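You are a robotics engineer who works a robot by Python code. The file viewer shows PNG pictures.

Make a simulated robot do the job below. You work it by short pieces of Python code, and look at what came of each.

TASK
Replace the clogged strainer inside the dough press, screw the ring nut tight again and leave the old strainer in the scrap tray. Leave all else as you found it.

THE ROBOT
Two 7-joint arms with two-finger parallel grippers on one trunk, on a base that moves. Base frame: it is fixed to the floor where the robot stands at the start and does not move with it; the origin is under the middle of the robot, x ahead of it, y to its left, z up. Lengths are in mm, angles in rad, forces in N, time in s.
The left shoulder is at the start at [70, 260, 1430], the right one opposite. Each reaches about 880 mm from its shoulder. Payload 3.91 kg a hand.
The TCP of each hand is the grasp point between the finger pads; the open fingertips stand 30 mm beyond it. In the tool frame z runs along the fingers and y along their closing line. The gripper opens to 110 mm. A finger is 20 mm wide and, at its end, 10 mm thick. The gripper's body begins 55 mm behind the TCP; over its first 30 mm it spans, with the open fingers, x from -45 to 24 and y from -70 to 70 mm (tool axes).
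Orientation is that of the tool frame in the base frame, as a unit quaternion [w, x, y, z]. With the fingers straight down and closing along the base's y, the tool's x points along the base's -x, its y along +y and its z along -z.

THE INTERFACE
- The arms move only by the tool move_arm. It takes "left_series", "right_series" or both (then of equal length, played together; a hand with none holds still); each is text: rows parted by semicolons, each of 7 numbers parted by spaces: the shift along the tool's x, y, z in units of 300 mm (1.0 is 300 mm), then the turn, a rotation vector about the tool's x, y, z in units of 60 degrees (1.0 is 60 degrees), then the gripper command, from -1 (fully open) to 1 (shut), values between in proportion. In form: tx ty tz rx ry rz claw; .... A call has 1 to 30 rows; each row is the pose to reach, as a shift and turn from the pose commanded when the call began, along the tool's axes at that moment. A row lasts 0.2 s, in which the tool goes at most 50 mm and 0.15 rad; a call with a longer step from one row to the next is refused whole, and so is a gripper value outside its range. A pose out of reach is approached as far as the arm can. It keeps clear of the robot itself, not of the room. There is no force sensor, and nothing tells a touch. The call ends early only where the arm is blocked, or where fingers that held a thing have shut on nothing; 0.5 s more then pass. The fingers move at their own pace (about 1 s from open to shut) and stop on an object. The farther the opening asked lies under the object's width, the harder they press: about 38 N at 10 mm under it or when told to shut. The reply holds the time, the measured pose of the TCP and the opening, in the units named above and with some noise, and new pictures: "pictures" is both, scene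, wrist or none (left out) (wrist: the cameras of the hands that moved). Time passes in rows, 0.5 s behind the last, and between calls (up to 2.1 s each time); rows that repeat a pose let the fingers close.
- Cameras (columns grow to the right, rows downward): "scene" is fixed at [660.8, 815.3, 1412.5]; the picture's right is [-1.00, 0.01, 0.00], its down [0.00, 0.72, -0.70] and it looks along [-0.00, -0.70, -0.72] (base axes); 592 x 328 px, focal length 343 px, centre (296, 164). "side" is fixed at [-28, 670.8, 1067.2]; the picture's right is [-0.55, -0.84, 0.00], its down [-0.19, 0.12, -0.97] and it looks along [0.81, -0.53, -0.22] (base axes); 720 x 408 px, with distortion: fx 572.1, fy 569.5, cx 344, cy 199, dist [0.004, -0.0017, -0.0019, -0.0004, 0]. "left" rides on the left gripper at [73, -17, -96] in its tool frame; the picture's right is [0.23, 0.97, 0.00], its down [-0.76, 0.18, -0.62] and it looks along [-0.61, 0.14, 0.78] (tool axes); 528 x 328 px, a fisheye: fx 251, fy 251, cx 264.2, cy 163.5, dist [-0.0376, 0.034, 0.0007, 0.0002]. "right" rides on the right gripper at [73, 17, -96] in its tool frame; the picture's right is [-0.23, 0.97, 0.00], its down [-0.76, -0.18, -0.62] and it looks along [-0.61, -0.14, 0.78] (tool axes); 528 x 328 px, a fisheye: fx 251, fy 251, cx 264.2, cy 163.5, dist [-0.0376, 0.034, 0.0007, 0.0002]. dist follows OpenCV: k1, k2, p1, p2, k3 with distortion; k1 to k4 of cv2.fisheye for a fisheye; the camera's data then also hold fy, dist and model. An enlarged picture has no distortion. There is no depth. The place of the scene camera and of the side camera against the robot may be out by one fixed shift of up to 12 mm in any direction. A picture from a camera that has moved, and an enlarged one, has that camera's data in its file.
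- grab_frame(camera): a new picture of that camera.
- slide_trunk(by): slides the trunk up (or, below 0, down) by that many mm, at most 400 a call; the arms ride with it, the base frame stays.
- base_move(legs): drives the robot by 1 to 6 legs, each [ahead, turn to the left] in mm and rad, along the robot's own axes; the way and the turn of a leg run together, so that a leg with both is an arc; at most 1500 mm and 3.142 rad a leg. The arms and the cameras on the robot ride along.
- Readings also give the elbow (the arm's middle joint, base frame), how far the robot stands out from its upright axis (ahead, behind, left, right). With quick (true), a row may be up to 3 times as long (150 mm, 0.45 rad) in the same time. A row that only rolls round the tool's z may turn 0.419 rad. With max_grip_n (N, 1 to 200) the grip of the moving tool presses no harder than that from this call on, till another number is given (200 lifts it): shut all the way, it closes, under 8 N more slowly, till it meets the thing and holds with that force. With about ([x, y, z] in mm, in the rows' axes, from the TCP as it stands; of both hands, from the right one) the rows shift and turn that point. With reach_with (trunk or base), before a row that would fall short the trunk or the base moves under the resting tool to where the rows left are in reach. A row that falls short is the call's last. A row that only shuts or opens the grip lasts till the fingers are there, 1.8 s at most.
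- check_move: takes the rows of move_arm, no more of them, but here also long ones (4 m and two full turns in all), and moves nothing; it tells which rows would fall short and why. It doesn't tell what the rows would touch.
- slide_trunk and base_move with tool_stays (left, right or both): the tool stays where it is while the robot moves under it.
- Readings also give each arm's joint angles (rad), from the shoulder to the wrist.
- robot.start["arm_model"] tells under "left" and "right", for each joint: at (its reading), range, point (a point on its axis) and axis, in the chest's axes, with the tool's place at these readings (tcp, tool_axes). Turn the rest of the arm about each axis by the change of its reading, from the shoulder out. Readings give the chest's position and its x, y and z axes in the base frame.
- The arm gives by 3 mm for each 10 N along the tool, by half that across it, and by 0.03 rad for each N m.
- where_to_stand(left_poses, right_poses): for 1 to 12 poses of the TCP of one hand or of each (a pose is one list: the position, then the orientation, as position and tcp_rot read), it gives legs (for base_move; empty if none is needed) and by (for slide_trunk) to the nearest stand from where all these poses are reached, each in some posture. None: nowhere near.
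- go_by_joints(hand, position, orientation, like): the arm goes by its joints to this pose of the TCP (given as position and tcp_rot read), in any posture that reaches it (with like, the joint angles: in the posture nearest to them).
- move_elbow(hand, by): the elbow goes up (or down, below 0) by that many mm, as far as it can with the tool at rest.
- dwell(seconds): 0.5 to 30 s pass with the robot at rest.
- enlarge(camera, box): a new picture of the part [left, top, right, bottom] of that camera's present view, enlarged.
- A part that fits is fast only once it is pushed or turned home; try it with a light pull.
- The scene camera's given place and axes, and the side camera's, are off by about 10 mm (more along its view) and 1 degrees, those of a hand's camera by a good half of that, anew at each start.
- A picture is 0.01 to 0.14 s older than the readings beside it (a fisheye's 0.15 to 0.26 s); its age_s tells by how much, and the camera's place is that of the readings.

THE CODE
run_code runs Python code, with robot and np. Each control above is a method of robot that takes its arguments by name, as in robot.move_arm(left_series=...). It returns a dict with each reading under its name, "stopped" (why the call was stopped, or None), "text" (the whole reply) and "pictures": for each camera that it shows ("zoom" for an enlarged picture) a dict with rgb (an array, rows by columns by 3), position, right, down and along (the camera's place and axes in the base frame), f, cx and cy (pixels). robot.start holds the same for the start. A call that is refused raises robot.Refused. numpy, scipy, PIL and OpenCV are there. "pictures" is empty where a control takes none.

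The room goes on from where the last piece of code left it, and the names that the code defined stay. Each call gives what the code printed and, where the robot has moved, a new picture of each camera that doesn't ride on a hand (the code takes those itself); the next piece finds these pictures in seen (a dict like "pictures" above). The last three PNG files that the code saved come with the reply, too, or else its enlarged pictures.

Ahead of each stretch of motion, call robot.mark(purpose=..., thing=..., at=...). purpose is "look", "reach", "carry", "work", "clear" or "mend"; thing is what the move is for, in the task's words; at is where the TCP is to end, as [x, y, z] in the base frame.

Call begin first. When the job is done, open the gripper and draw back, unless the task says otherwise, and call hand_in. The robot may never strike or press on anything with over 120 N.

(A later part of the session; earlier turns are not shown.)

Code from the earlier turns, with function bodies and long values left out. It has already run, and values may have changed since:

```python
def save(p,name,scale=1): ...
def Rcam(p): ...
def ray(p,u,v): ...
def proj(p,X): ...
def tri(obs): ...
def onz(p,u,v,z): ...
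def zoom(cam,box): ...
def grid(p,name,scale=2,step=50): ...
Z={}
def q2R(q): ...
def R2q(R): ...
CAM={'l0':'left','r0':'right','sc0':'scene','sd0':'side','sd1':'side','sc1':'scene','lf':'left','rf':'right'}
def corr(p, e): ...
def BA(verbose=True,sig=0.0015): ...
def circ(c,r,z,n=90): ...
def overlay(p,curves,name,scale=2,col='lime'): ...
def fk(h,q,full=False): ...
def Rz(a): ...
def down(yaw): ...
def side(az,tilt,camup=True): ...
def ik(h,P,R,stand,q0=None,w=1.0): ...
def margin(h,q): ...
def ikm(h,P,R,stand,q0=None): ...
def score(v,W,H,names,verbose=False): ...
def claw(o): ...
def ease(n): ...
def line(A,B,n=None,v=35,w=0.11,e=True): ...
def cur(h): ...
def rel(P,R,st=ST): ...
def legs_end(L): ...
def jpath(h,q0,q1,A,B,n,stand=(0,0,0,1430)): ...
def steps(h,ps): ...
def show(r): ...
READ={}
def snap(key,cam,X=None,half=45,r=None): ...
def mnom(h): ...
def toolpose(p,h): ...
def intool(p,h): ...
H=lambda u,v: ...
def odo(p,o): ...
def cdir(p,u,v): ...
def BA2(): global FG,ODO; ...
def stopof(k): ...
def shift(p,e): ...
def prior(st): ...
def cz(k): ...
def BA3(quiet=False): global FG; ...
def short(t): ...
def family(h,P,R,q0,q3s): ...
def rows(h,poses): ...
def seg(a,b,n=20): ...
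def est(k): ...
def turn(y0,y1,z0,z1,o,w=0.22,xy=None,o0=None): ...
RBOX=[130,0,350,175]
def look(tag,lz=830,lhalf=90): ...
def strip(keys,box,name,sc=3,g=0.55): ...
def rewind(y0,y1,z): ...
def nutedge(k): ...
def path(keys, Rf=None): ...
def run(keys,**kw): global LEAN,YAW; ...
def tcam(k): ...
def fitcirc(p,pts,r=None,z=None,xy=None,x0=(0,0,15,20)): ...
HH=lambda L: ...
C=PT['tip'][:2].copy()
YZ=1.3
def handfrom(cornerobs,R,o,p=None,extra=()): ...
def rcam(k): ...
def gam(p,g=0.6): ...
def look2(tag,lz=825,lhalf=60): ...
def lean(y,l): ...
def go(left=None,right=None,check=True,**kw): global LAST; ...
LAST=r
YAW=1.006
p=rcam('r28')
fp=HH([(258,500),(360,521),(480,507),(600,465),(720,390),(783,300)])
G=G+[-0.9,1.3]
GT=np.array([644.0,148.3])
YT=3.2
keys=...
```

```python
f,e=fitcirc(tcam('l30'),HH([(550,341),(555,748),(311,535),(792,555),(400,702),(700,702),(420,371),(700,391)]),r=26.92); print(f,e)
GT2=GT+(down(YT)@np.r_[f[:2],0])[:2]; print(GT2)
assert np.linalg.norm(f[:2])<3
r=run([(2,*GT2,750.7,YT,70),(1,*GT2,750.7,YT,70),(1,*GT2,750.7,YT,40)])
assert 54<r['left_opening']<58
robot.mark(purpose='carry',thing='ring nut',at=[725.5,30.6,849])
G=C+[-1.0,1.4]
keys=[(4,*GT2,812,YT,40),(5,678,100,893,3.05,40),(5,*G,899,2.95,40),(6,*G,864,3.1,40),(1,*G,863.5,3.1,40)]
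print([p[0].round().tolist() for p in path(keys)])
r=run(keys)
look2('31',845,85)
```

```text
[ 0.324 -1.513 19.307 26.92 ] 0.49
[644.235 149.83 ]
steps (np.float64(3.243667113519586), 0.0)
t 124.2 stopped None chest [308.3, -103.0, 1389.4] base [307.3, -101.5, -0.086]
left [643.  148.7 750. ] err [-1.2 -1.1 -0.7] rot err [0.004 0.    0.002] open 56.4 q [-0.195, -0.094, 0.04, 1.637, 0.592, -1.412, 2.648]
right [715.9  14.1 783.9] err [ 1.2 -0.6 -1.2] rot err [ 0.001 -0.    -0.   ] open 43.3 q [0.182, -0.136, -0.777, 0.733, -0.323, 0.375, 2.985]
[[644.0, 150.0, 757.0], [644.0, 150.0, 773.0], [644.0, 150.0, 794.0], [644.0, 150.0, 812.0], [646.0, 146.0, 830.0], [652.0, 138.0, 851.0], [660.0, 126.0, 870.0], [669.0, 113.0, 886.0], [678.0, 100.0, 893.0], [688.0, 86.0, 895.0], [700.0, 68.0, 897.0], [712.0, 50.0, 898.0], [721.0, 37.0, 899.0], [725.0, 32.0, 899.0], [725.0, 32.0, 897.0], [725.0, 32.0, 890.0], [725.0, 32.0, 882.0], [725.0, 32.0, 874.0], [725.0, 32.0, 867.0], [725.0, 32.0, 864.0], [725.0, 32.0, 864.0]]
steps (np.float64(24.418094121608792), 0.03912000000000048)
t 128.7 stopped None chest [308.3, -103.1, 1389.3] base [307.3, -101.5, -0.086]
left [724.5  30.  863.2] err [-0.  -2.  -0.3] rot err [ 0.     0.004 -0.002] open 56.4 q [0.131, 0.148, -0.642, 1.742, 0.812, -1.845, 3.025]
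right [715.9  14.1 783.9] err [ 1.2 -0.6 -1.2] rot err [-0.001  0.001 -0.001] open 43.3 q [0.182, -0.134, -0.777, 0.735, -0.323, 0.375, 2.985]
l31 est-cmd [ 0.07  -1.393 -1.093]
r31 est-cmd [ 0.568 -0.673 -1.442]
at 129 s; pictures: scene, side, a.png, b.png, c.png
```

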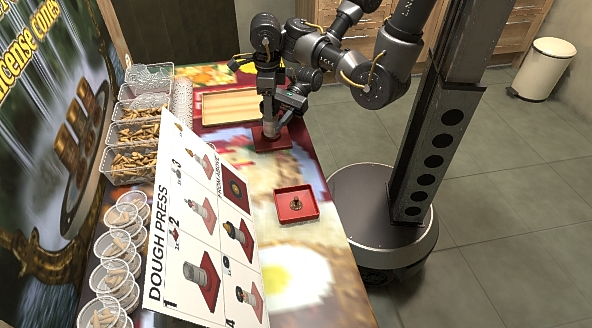

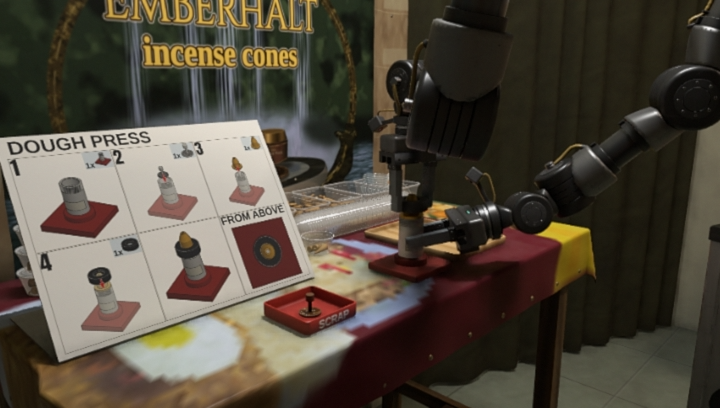

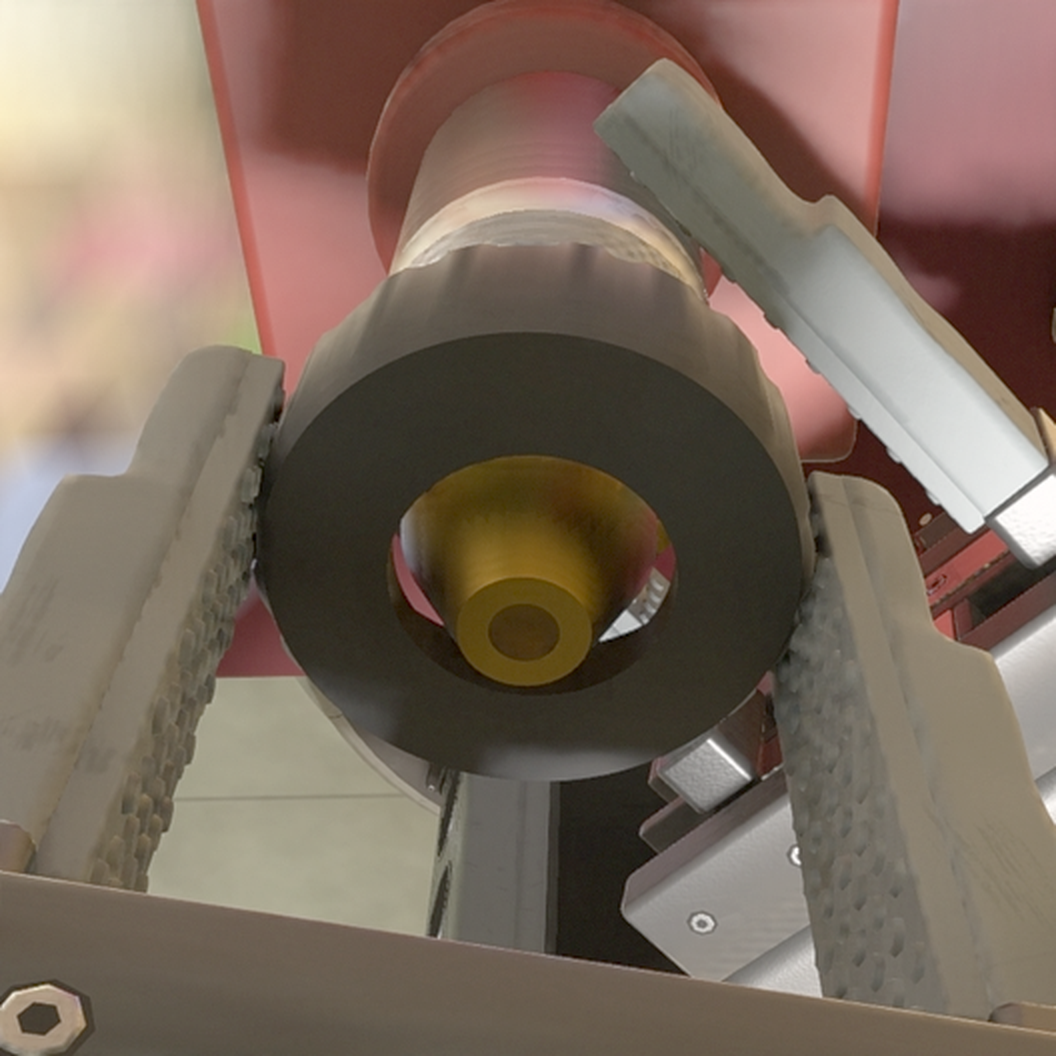

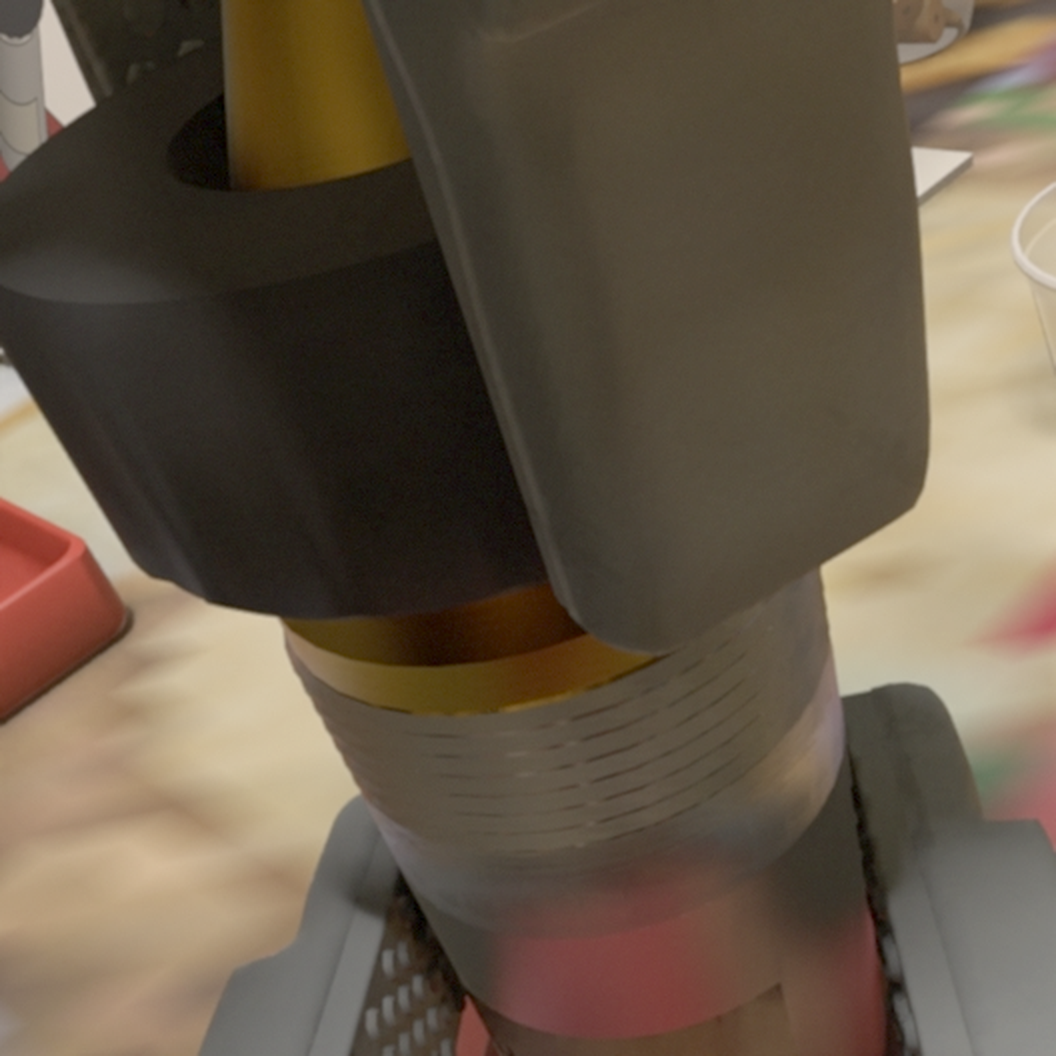

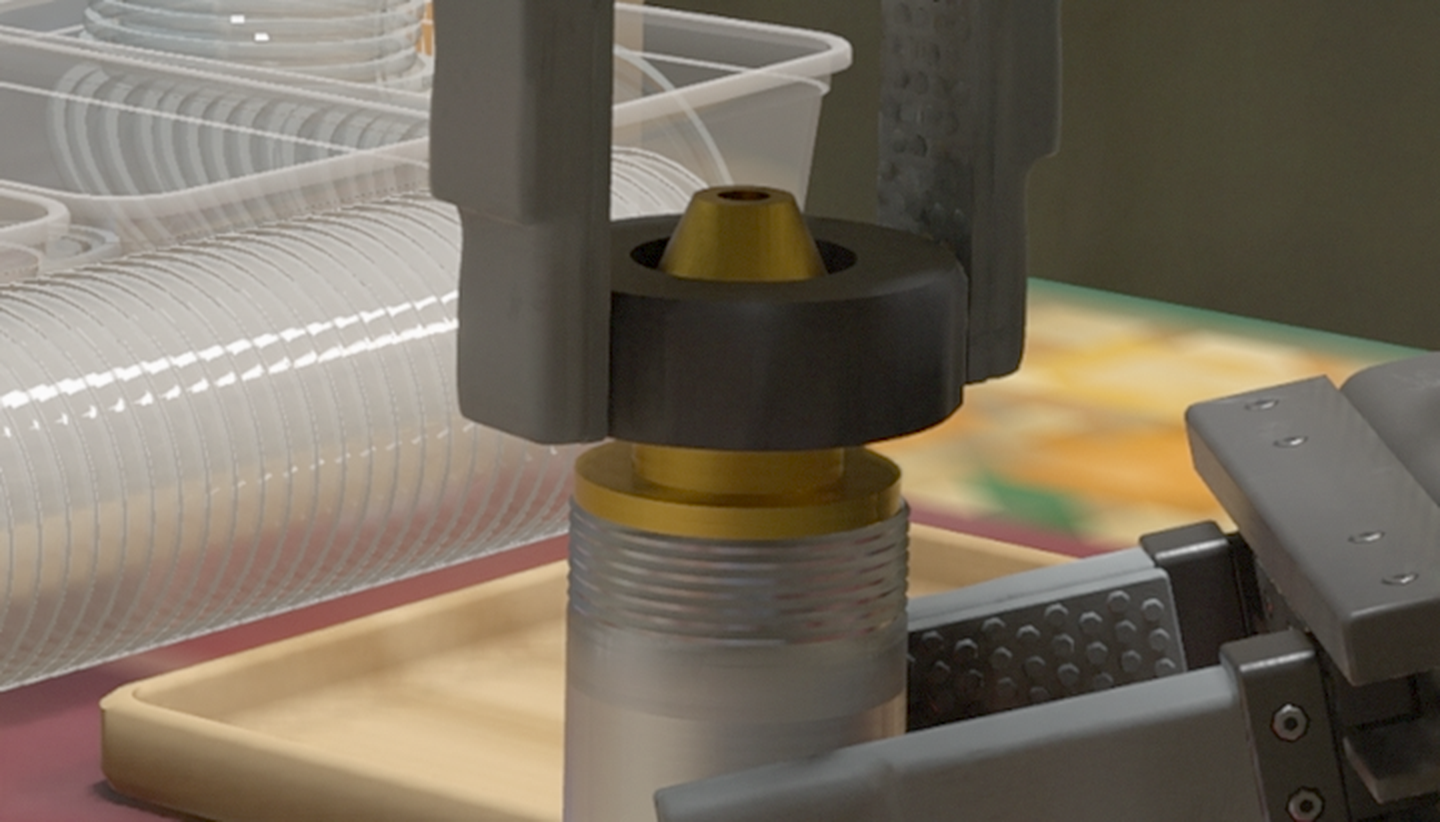

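```python
f,e=fitcirc(tcam('l31'),HH([(535,332),(535,781),(264,550),(806,565),(380,744),(700,732),(380,374),(700,380)]),r=26.92); print(f,e)
h,e=fitcirc(rcam('r31'),HH([(166,158),(260,190),(410,158),(220,96),(185,181)]),r=14.52,x0=(725,30,851,14)); print(h,e)
t=onz(tcam('l31'),*H(524,632),f[2]-(859.6-h[2])); print(t,t[:2]-f[:2])
d=t[:2]-f[:2]; assert np.linalg.norm(d)<1.5
G=G+0.6*(down(YAW)@np.r_[d,0])[:2]; print(G)
ZT=828.7+f[2]+0.4; print('tight z',ZT)
r=run([(5,*G,ZT+7.0,3.05,40),(1,*G,ZT+6.3,3.05,40)])
look('32'); strip(['sd9','sd10','sd32'],[245,55,415,225],'c.png')
print([nutedge(k) for k in ('r5b','r7','r8','r9','r10','r32')])
```

```text
[ 0.46   0.046 11.289 26.92 ] 0.58
[726.035  31.225 851.505  14.52 ] 0.17
[ 0.265 -0.645  3.194] [-0.195 -0.691]
[724.443  32.394]
tight z 840.3889377647587
steps (np.float64(4.529150126132255), 0.014800000000000155)
t 130.1 stopped None chest [308.5, -103.3, 1389.7] base [307.3, -101.5, -0.086]
left [724.7  30.1 846.5] err [ 0.3 -2.3 -0.2] rot err [ 0.002 -0.    -0.   ] open 56.4 q [0.126, 0.124, -0.644, 1.681, 0.909, -1.791, 2.875]
right [715.8  14.2 783.8] err [ 1.1 -0.5 -1.3] rot err [ 0.001 -0.001  0.001] open 43.3 q [0.182, -0.136, -0.777, 0.73, -0.323, 0.379, 2.983]
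l32 est-cmd [-0.356 -1.647 -0.76 ]
r32 est-cmd [ 0.507 -0.585 -1.465]
[np.float64(417.83976833976834), np.float64(410.1895348837209), np.float64(402.91973684210524), np.float64(395.20014662756597), np.float64(374.9407894736842), np.float64(388.27334337349396)]
at 130 s; pictures: scene, side, a.png, b.png, c.png
```

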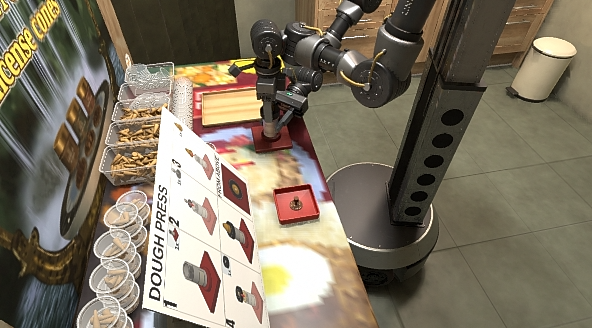

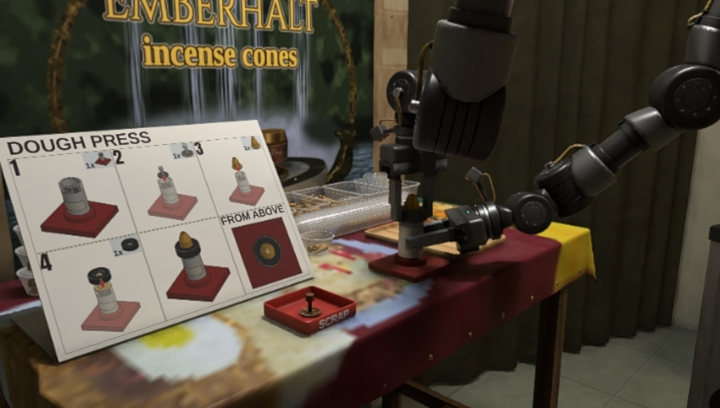

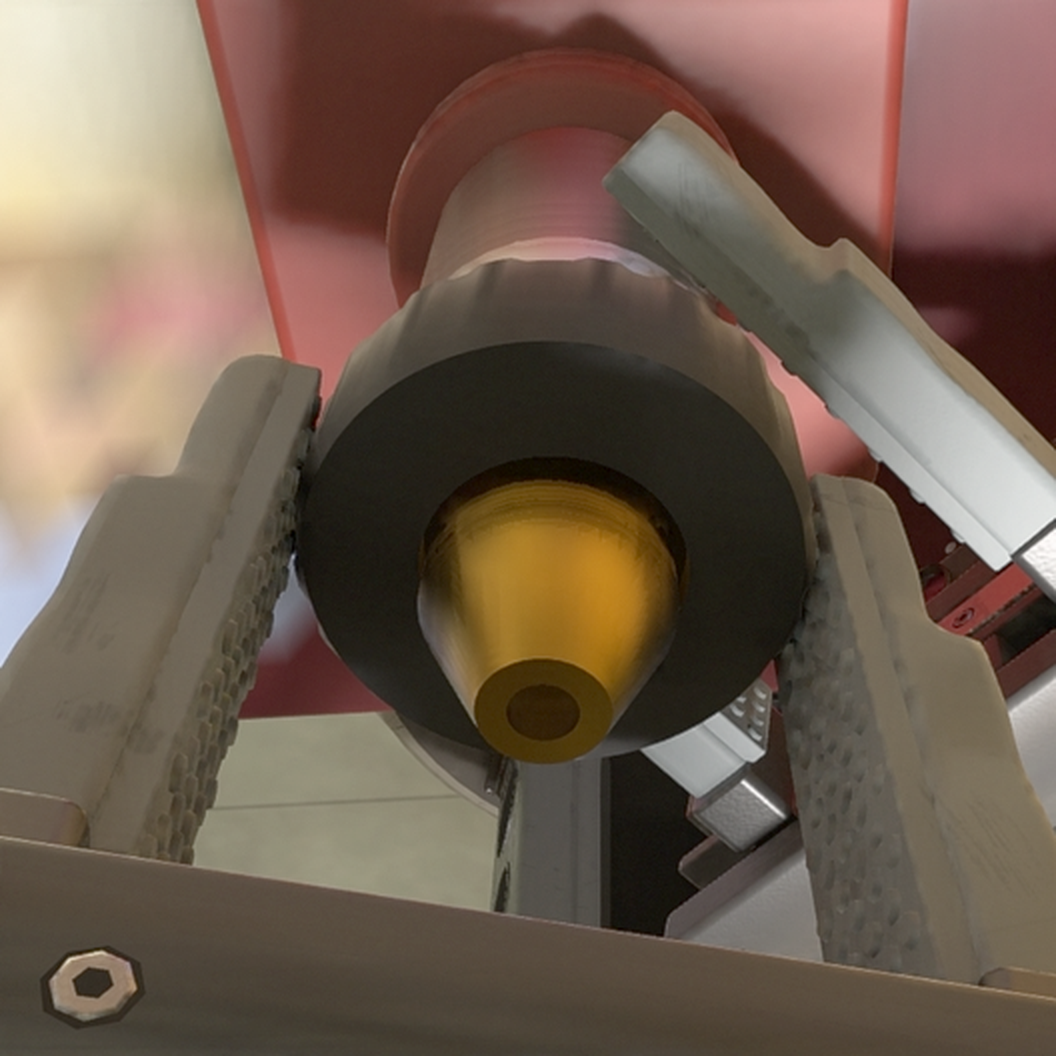

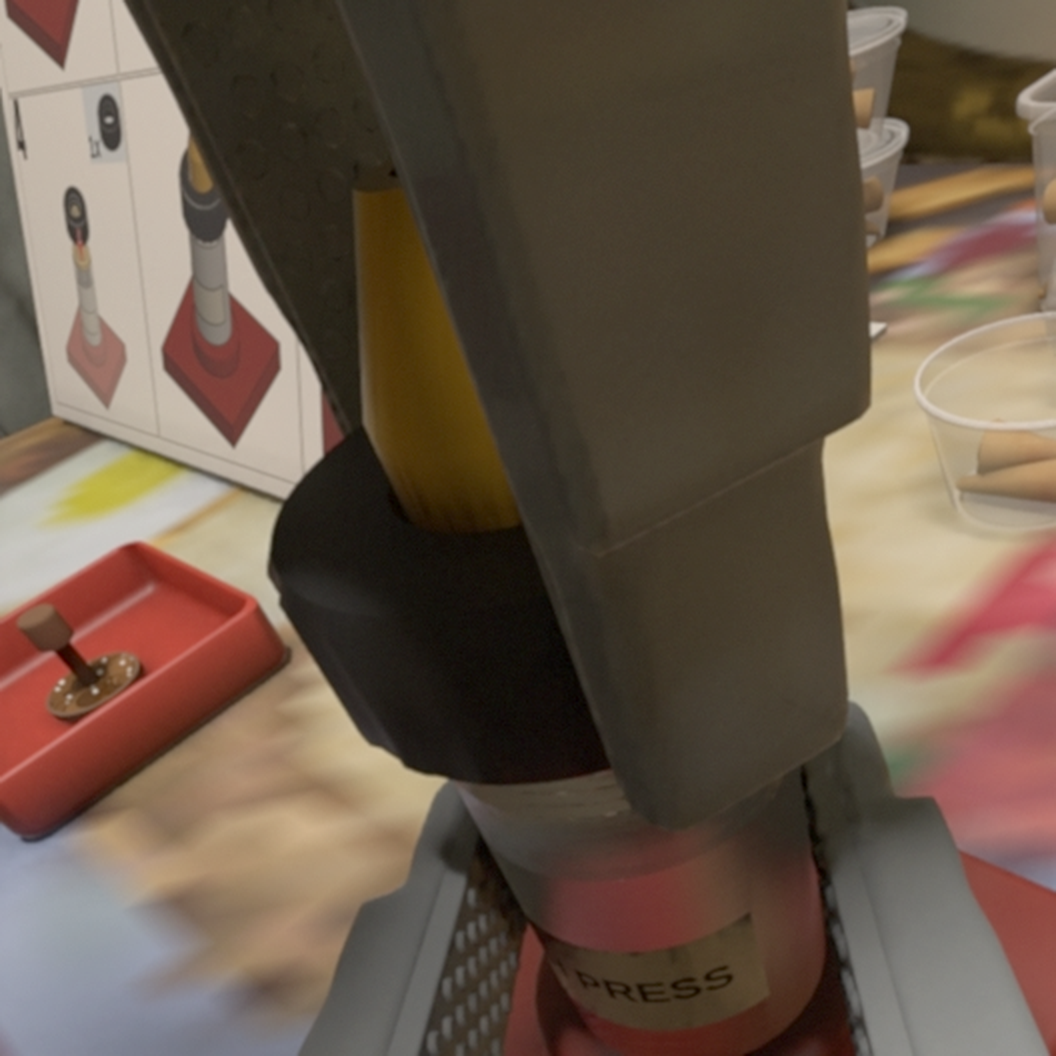

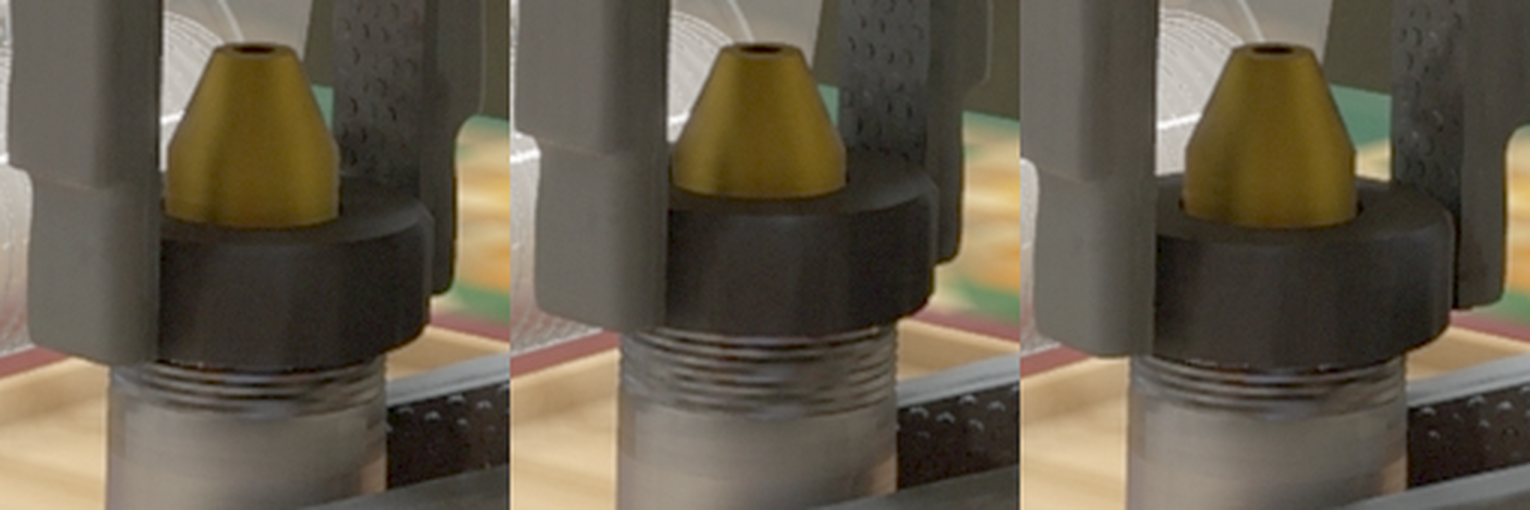

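```python
CL=C+[-0.6,1.4]
robot.mark(purpose='work',thing='ring nut',at=[725.5,30.6,841])
ps=[(np.r_[CL,ZT+5.2],down(YAW-0.03),40)]+turn(YAW-0.03,-3.05,ZT+5.2,ZT+3.4,40)
r=go(ps); YAW=-3.05
look('33'); strip(['sd8','sd32','sd33'],[245,55,415,225],'c.png')
print([nutedge(k) for k in ('r5b','r7','r8','r9','r33')])
```

```text
t 136.2 stopped None chest [306.6, -102.2, 1389.8] base [307.2, -101.5, -0.086]
left [724.8  29.8 844. ] err [-0.1 -2.2  0.2] rot err [ 0.002  0.002 -0.004] open 56.4 q [0.054, -0.175, 0.124, 1.665, -0.96, -1.794, -2.131]
right [715.8  14.2 783.9] err [ 1.1 -0.5 -1.2] rot err [ 0.001 -0.    -0.   ] open 43.3 q [0.182, -0.134, -0.775, 0.735, -0.323, 0.374, 2.985]
l33 est-cmd [-0.92  -1.096  0.83 ]
r33 est-cmd [ 0.464 -0.601 -1.416]
[np.float64(417.83976833976834), np.float64(410.1895348837209), np.float64(402.91973684210524), np.float64(395.20014662756597), np.float64(402.56666666666666)]
at 136 s; pictures: scene, side, a.png, b.png, c.png
```

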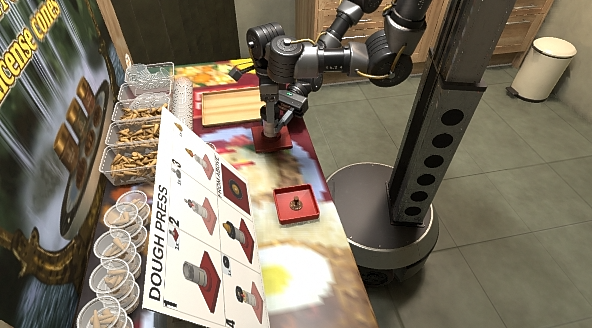

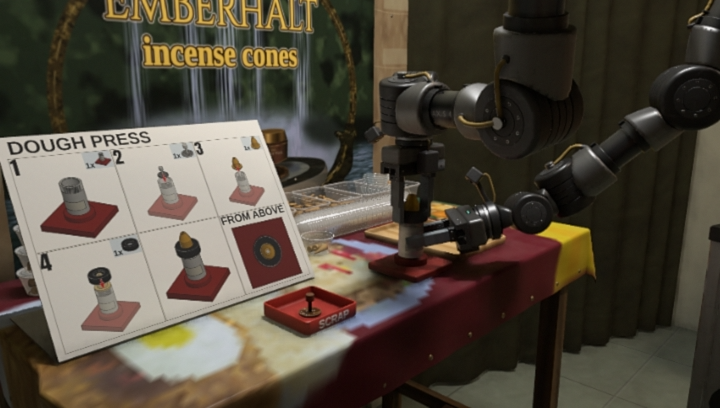

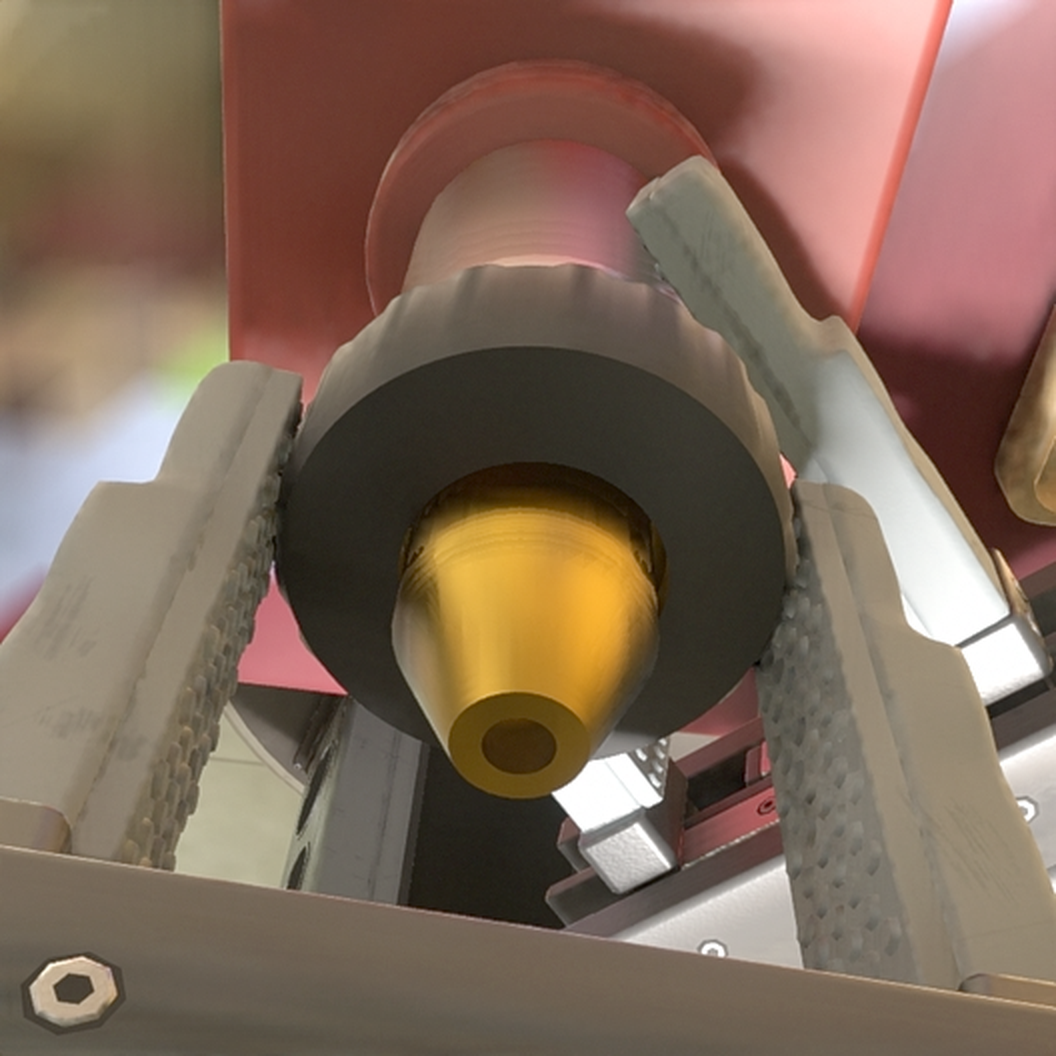

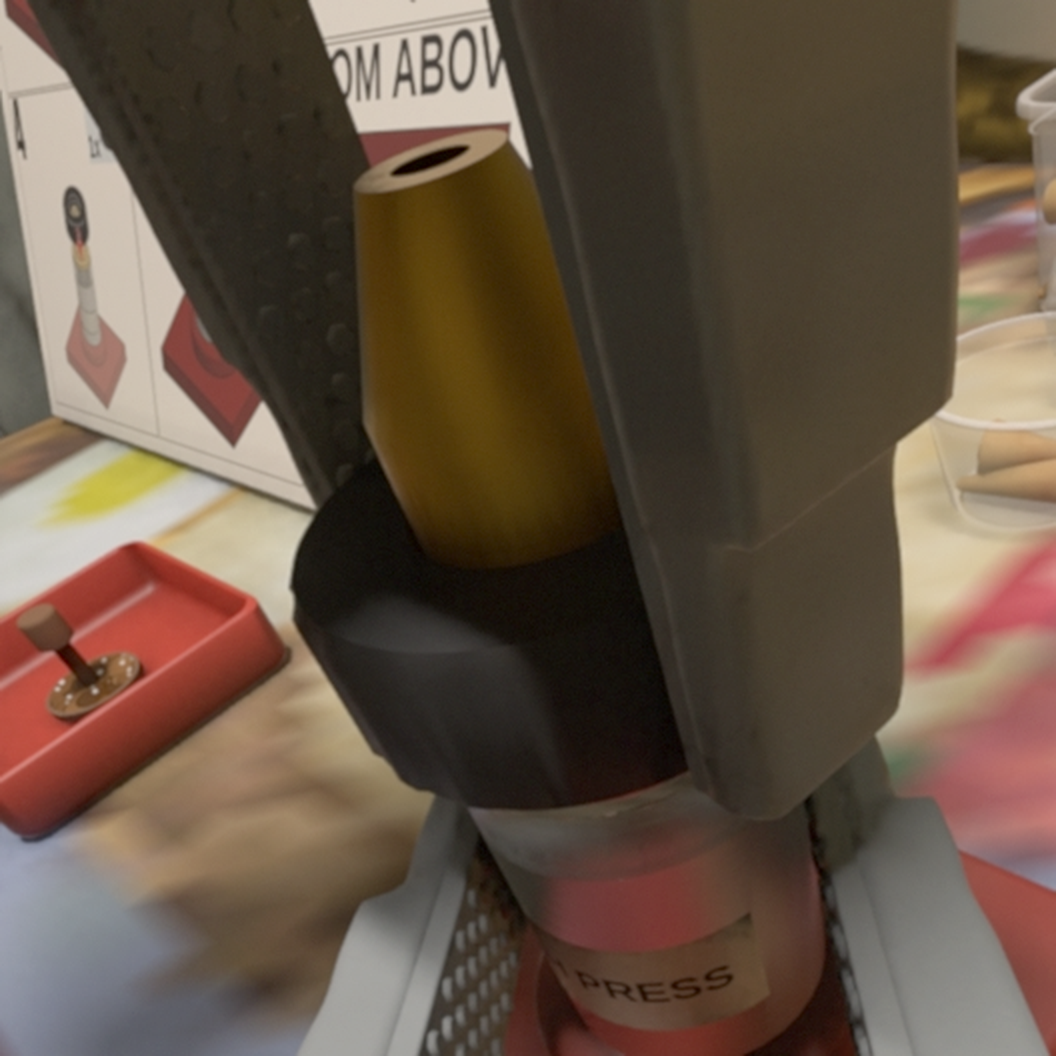

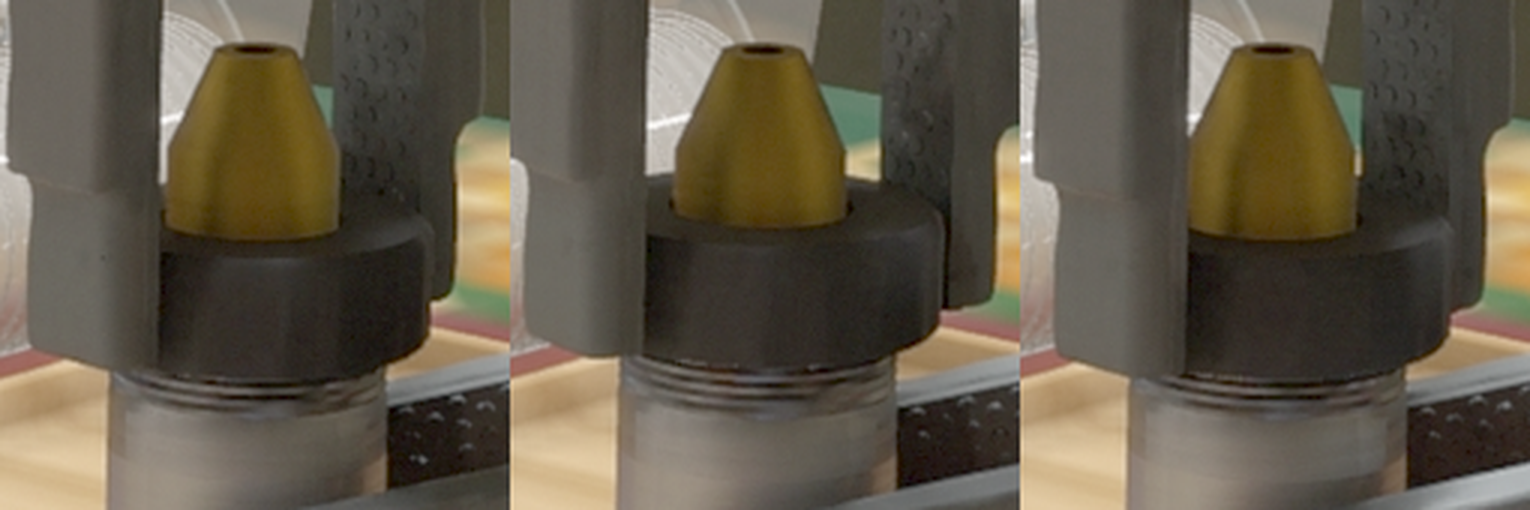

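```python
CL=C+[-0.4,1.2]
r=go(rewind(YAW,3.23,845.0)); YAW=3.23
Z['r34a']=zoom('right',RBOX); print('after regrip',nutedge('r34a'))
assert 53<r['left_opening']<58 and abs(nutedge('r34a')-402.6)<1.5
r=go(turn(YAW,-3.05,845.0,842.9,40)); YAW=-3.05
look('34'); strip(['sd7','sd33','sd34'],[245,55,415,225],'c.png')
print([nutedge(k) for k in ('r5b','r7','r8','r33','r34')])
```

```text
t 142.0 stopped None chest [306.9, -103.0, 1390.5] base [307.3, -101.5, -0.086]
left [725.9  29.6 843.8] err [ 0.8 -2.2 -1.2] rot err [0.004 0.    0.004] open 56.4 q [0.202, 0.15, -0.784, 1.614, 1.246, -1.831, 2.847]
right [715.8  14.2 783.9] err [ 1.1 -0.5 -1.2] rot err [ 0.001 -0.    -0.   ] open 43.3 q [0.183, -0.136, -0.777, 0.726, -0.323, 0.38, 2.983]
after regrip 402.4245614035088
t 148.2 stopped None chest [308.0, -102.9, 1389.4] base [307.3, -101.5, -0.086]
left [727.2  29.9 841.1] err [ 2.1 -1.9 -1.8] rot err [0.002 0.    0.   ] open 56.4 q [0.059, -0.173, 0.131, 1.653, -0.998, -1.785, -2.098]
right [715.8  14.2 783.9] err [ 1.1 -0.5 -1.2] rot err [ 0.001 -0.    -0.   ] open 43.3 q [0.18, -0.134, -0.777, 0.737, -0.323, 0.374, 2.985]
l34 est-cmd [ 0.929 -1.208 -1.203]
r34 est-cmd [ 0.469 -0.571 -1.44 ]
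[np.float64(417.83976833976834), np.float64(410.1895348837209), np.float64(402.91973684210524), np.float64(402.56666666666666), np.float64(410.1517027863777)]
at 148 s; pictures: scene, side, a.png, b.png, c.png
```

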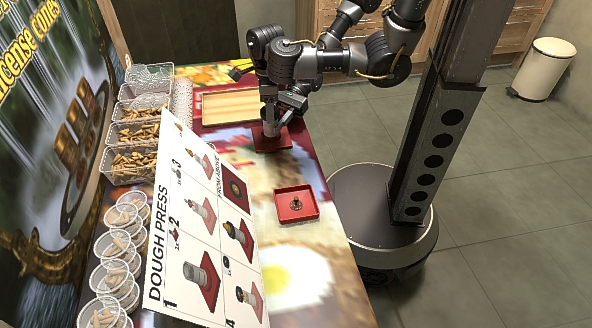

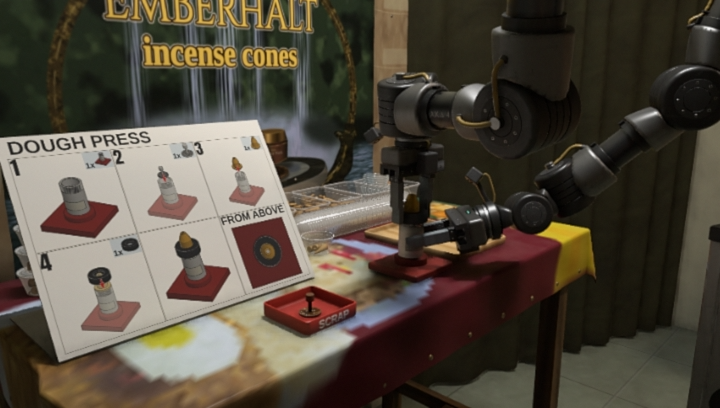

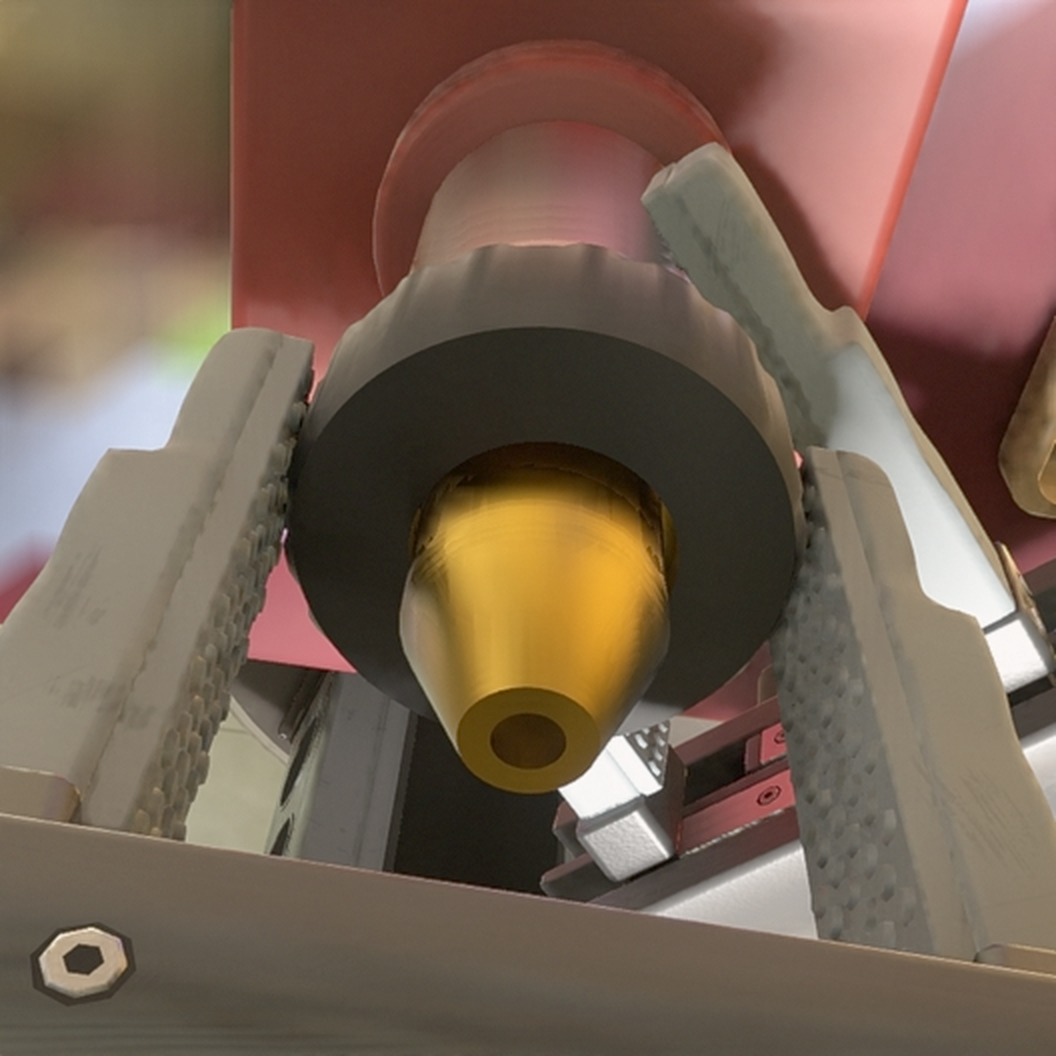

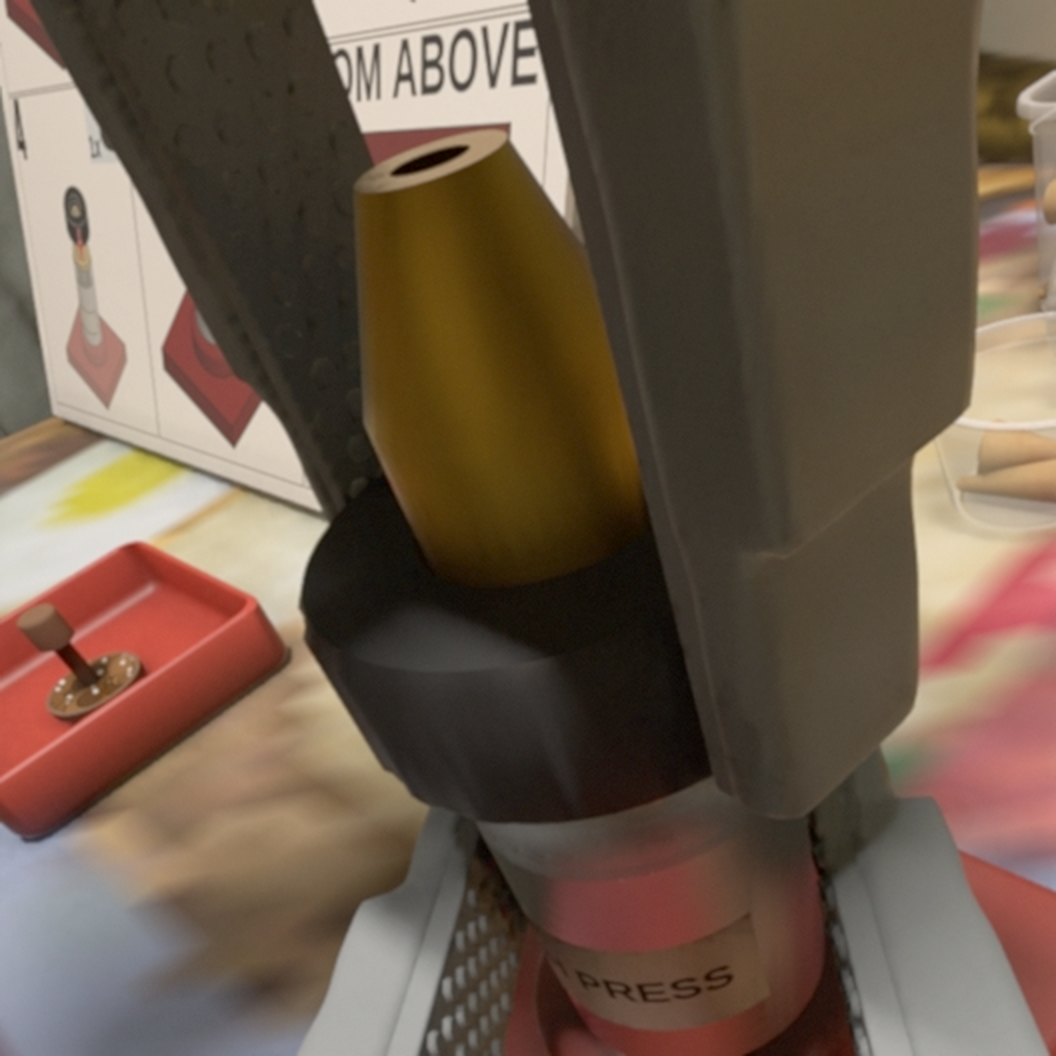

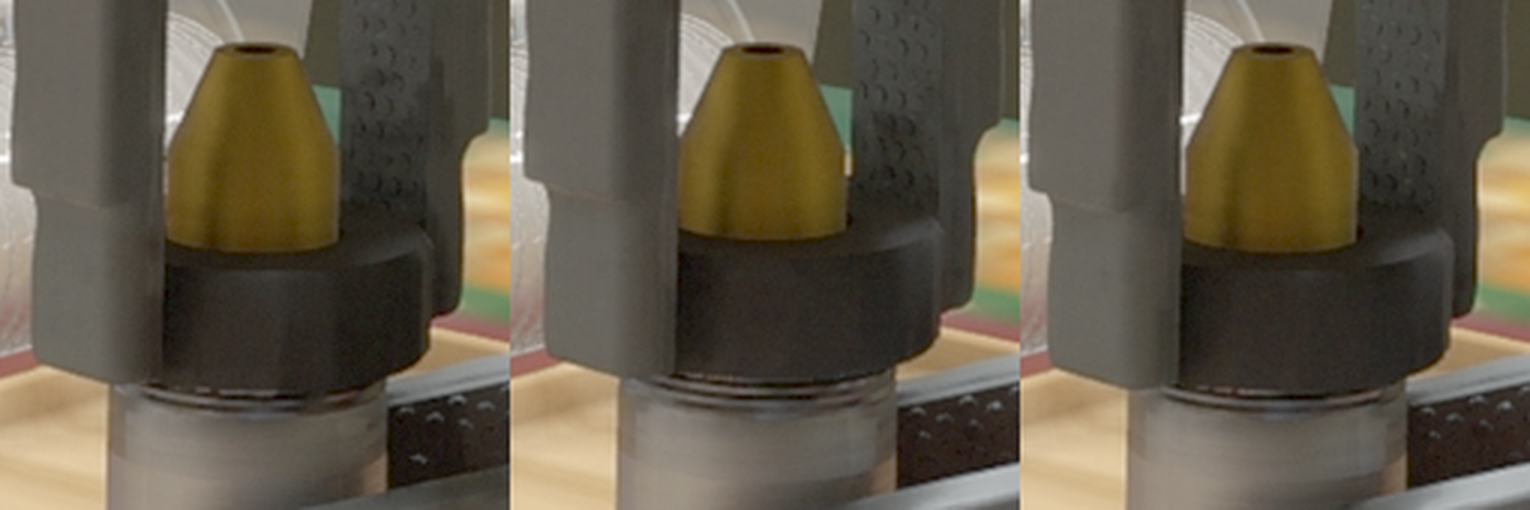

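```python
r=go(rewind(YAW,3.23,843.0)); YAW=3.23
assert 53<r['left_opening']<58
LB=[170,80,350,260]; Z['l35a']=zoom('left',LB)
r=go(turn(YAW,-3.0,843.0,841.0,40)); YAW=-3.0
look('35'); strip(['sd5','sd34','sd35'],[245,55,415,225],'c.png')
Z['l35b']=zoom('left',LB); strip(['l35a','l35b'],[110,20,450,300],'a.png',2,0.6)
print([nutedge(k) for k in ('r5b','r7','r34','r35')])
```

```text
t 154.3 stopped None chest [307.7, -102.9, 1389.0] base [307.3, -101.5, -0.086]
left [725.   29.9 840.8] err [-0.1 -1.9 -2.2] rot err [ 0.    -0.002  0.006] open 56.1 q [0.201, 0.145, -0.78, 1.609, 1.264, -1.826, 2.829]
right [715.8  14.2 783.9] err [ 1.1 -0.5 -1.2] rot err [ 0.001 -0.    -0.   ] open 43.3 q [0.178, -0.134, -0.775, 0.74, -0.323, 0.37, 2.985]
t 160.5 stopped None chest [306.3, -102.2, 1389.1] base [307.3, -101.5, -0.086]
left [725.4  31.1 838.3] err [ 0.3 -0.7 -2.7] rot err [-0.002 -0.002  0.001] open 56.1 q [0.065, -0.173, 0.14, 1.639, -1.037, -1.778, -2.014]
right [715.5  14.3 783.8] err [ 0.8 -0.4 -1.3] rot err [ 0.003 -0.001 -0.002] open 43.3 q [0.182, -0.136, -0.777, 0.731, -0.323, 0.377, 2.985]
l35 est-cmd [-0.258 -0.854 -2.059]
r35 est-cmd [ 0.131 -0.453 -1.472]
[np.float64(417.83976833976834), np.float64(410.1895348837209), np.float64(410.1517027863777), np.float64(417.31529850746267)]
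at 160 s; pictures: scene, side, b.png, c.png, a.png
```

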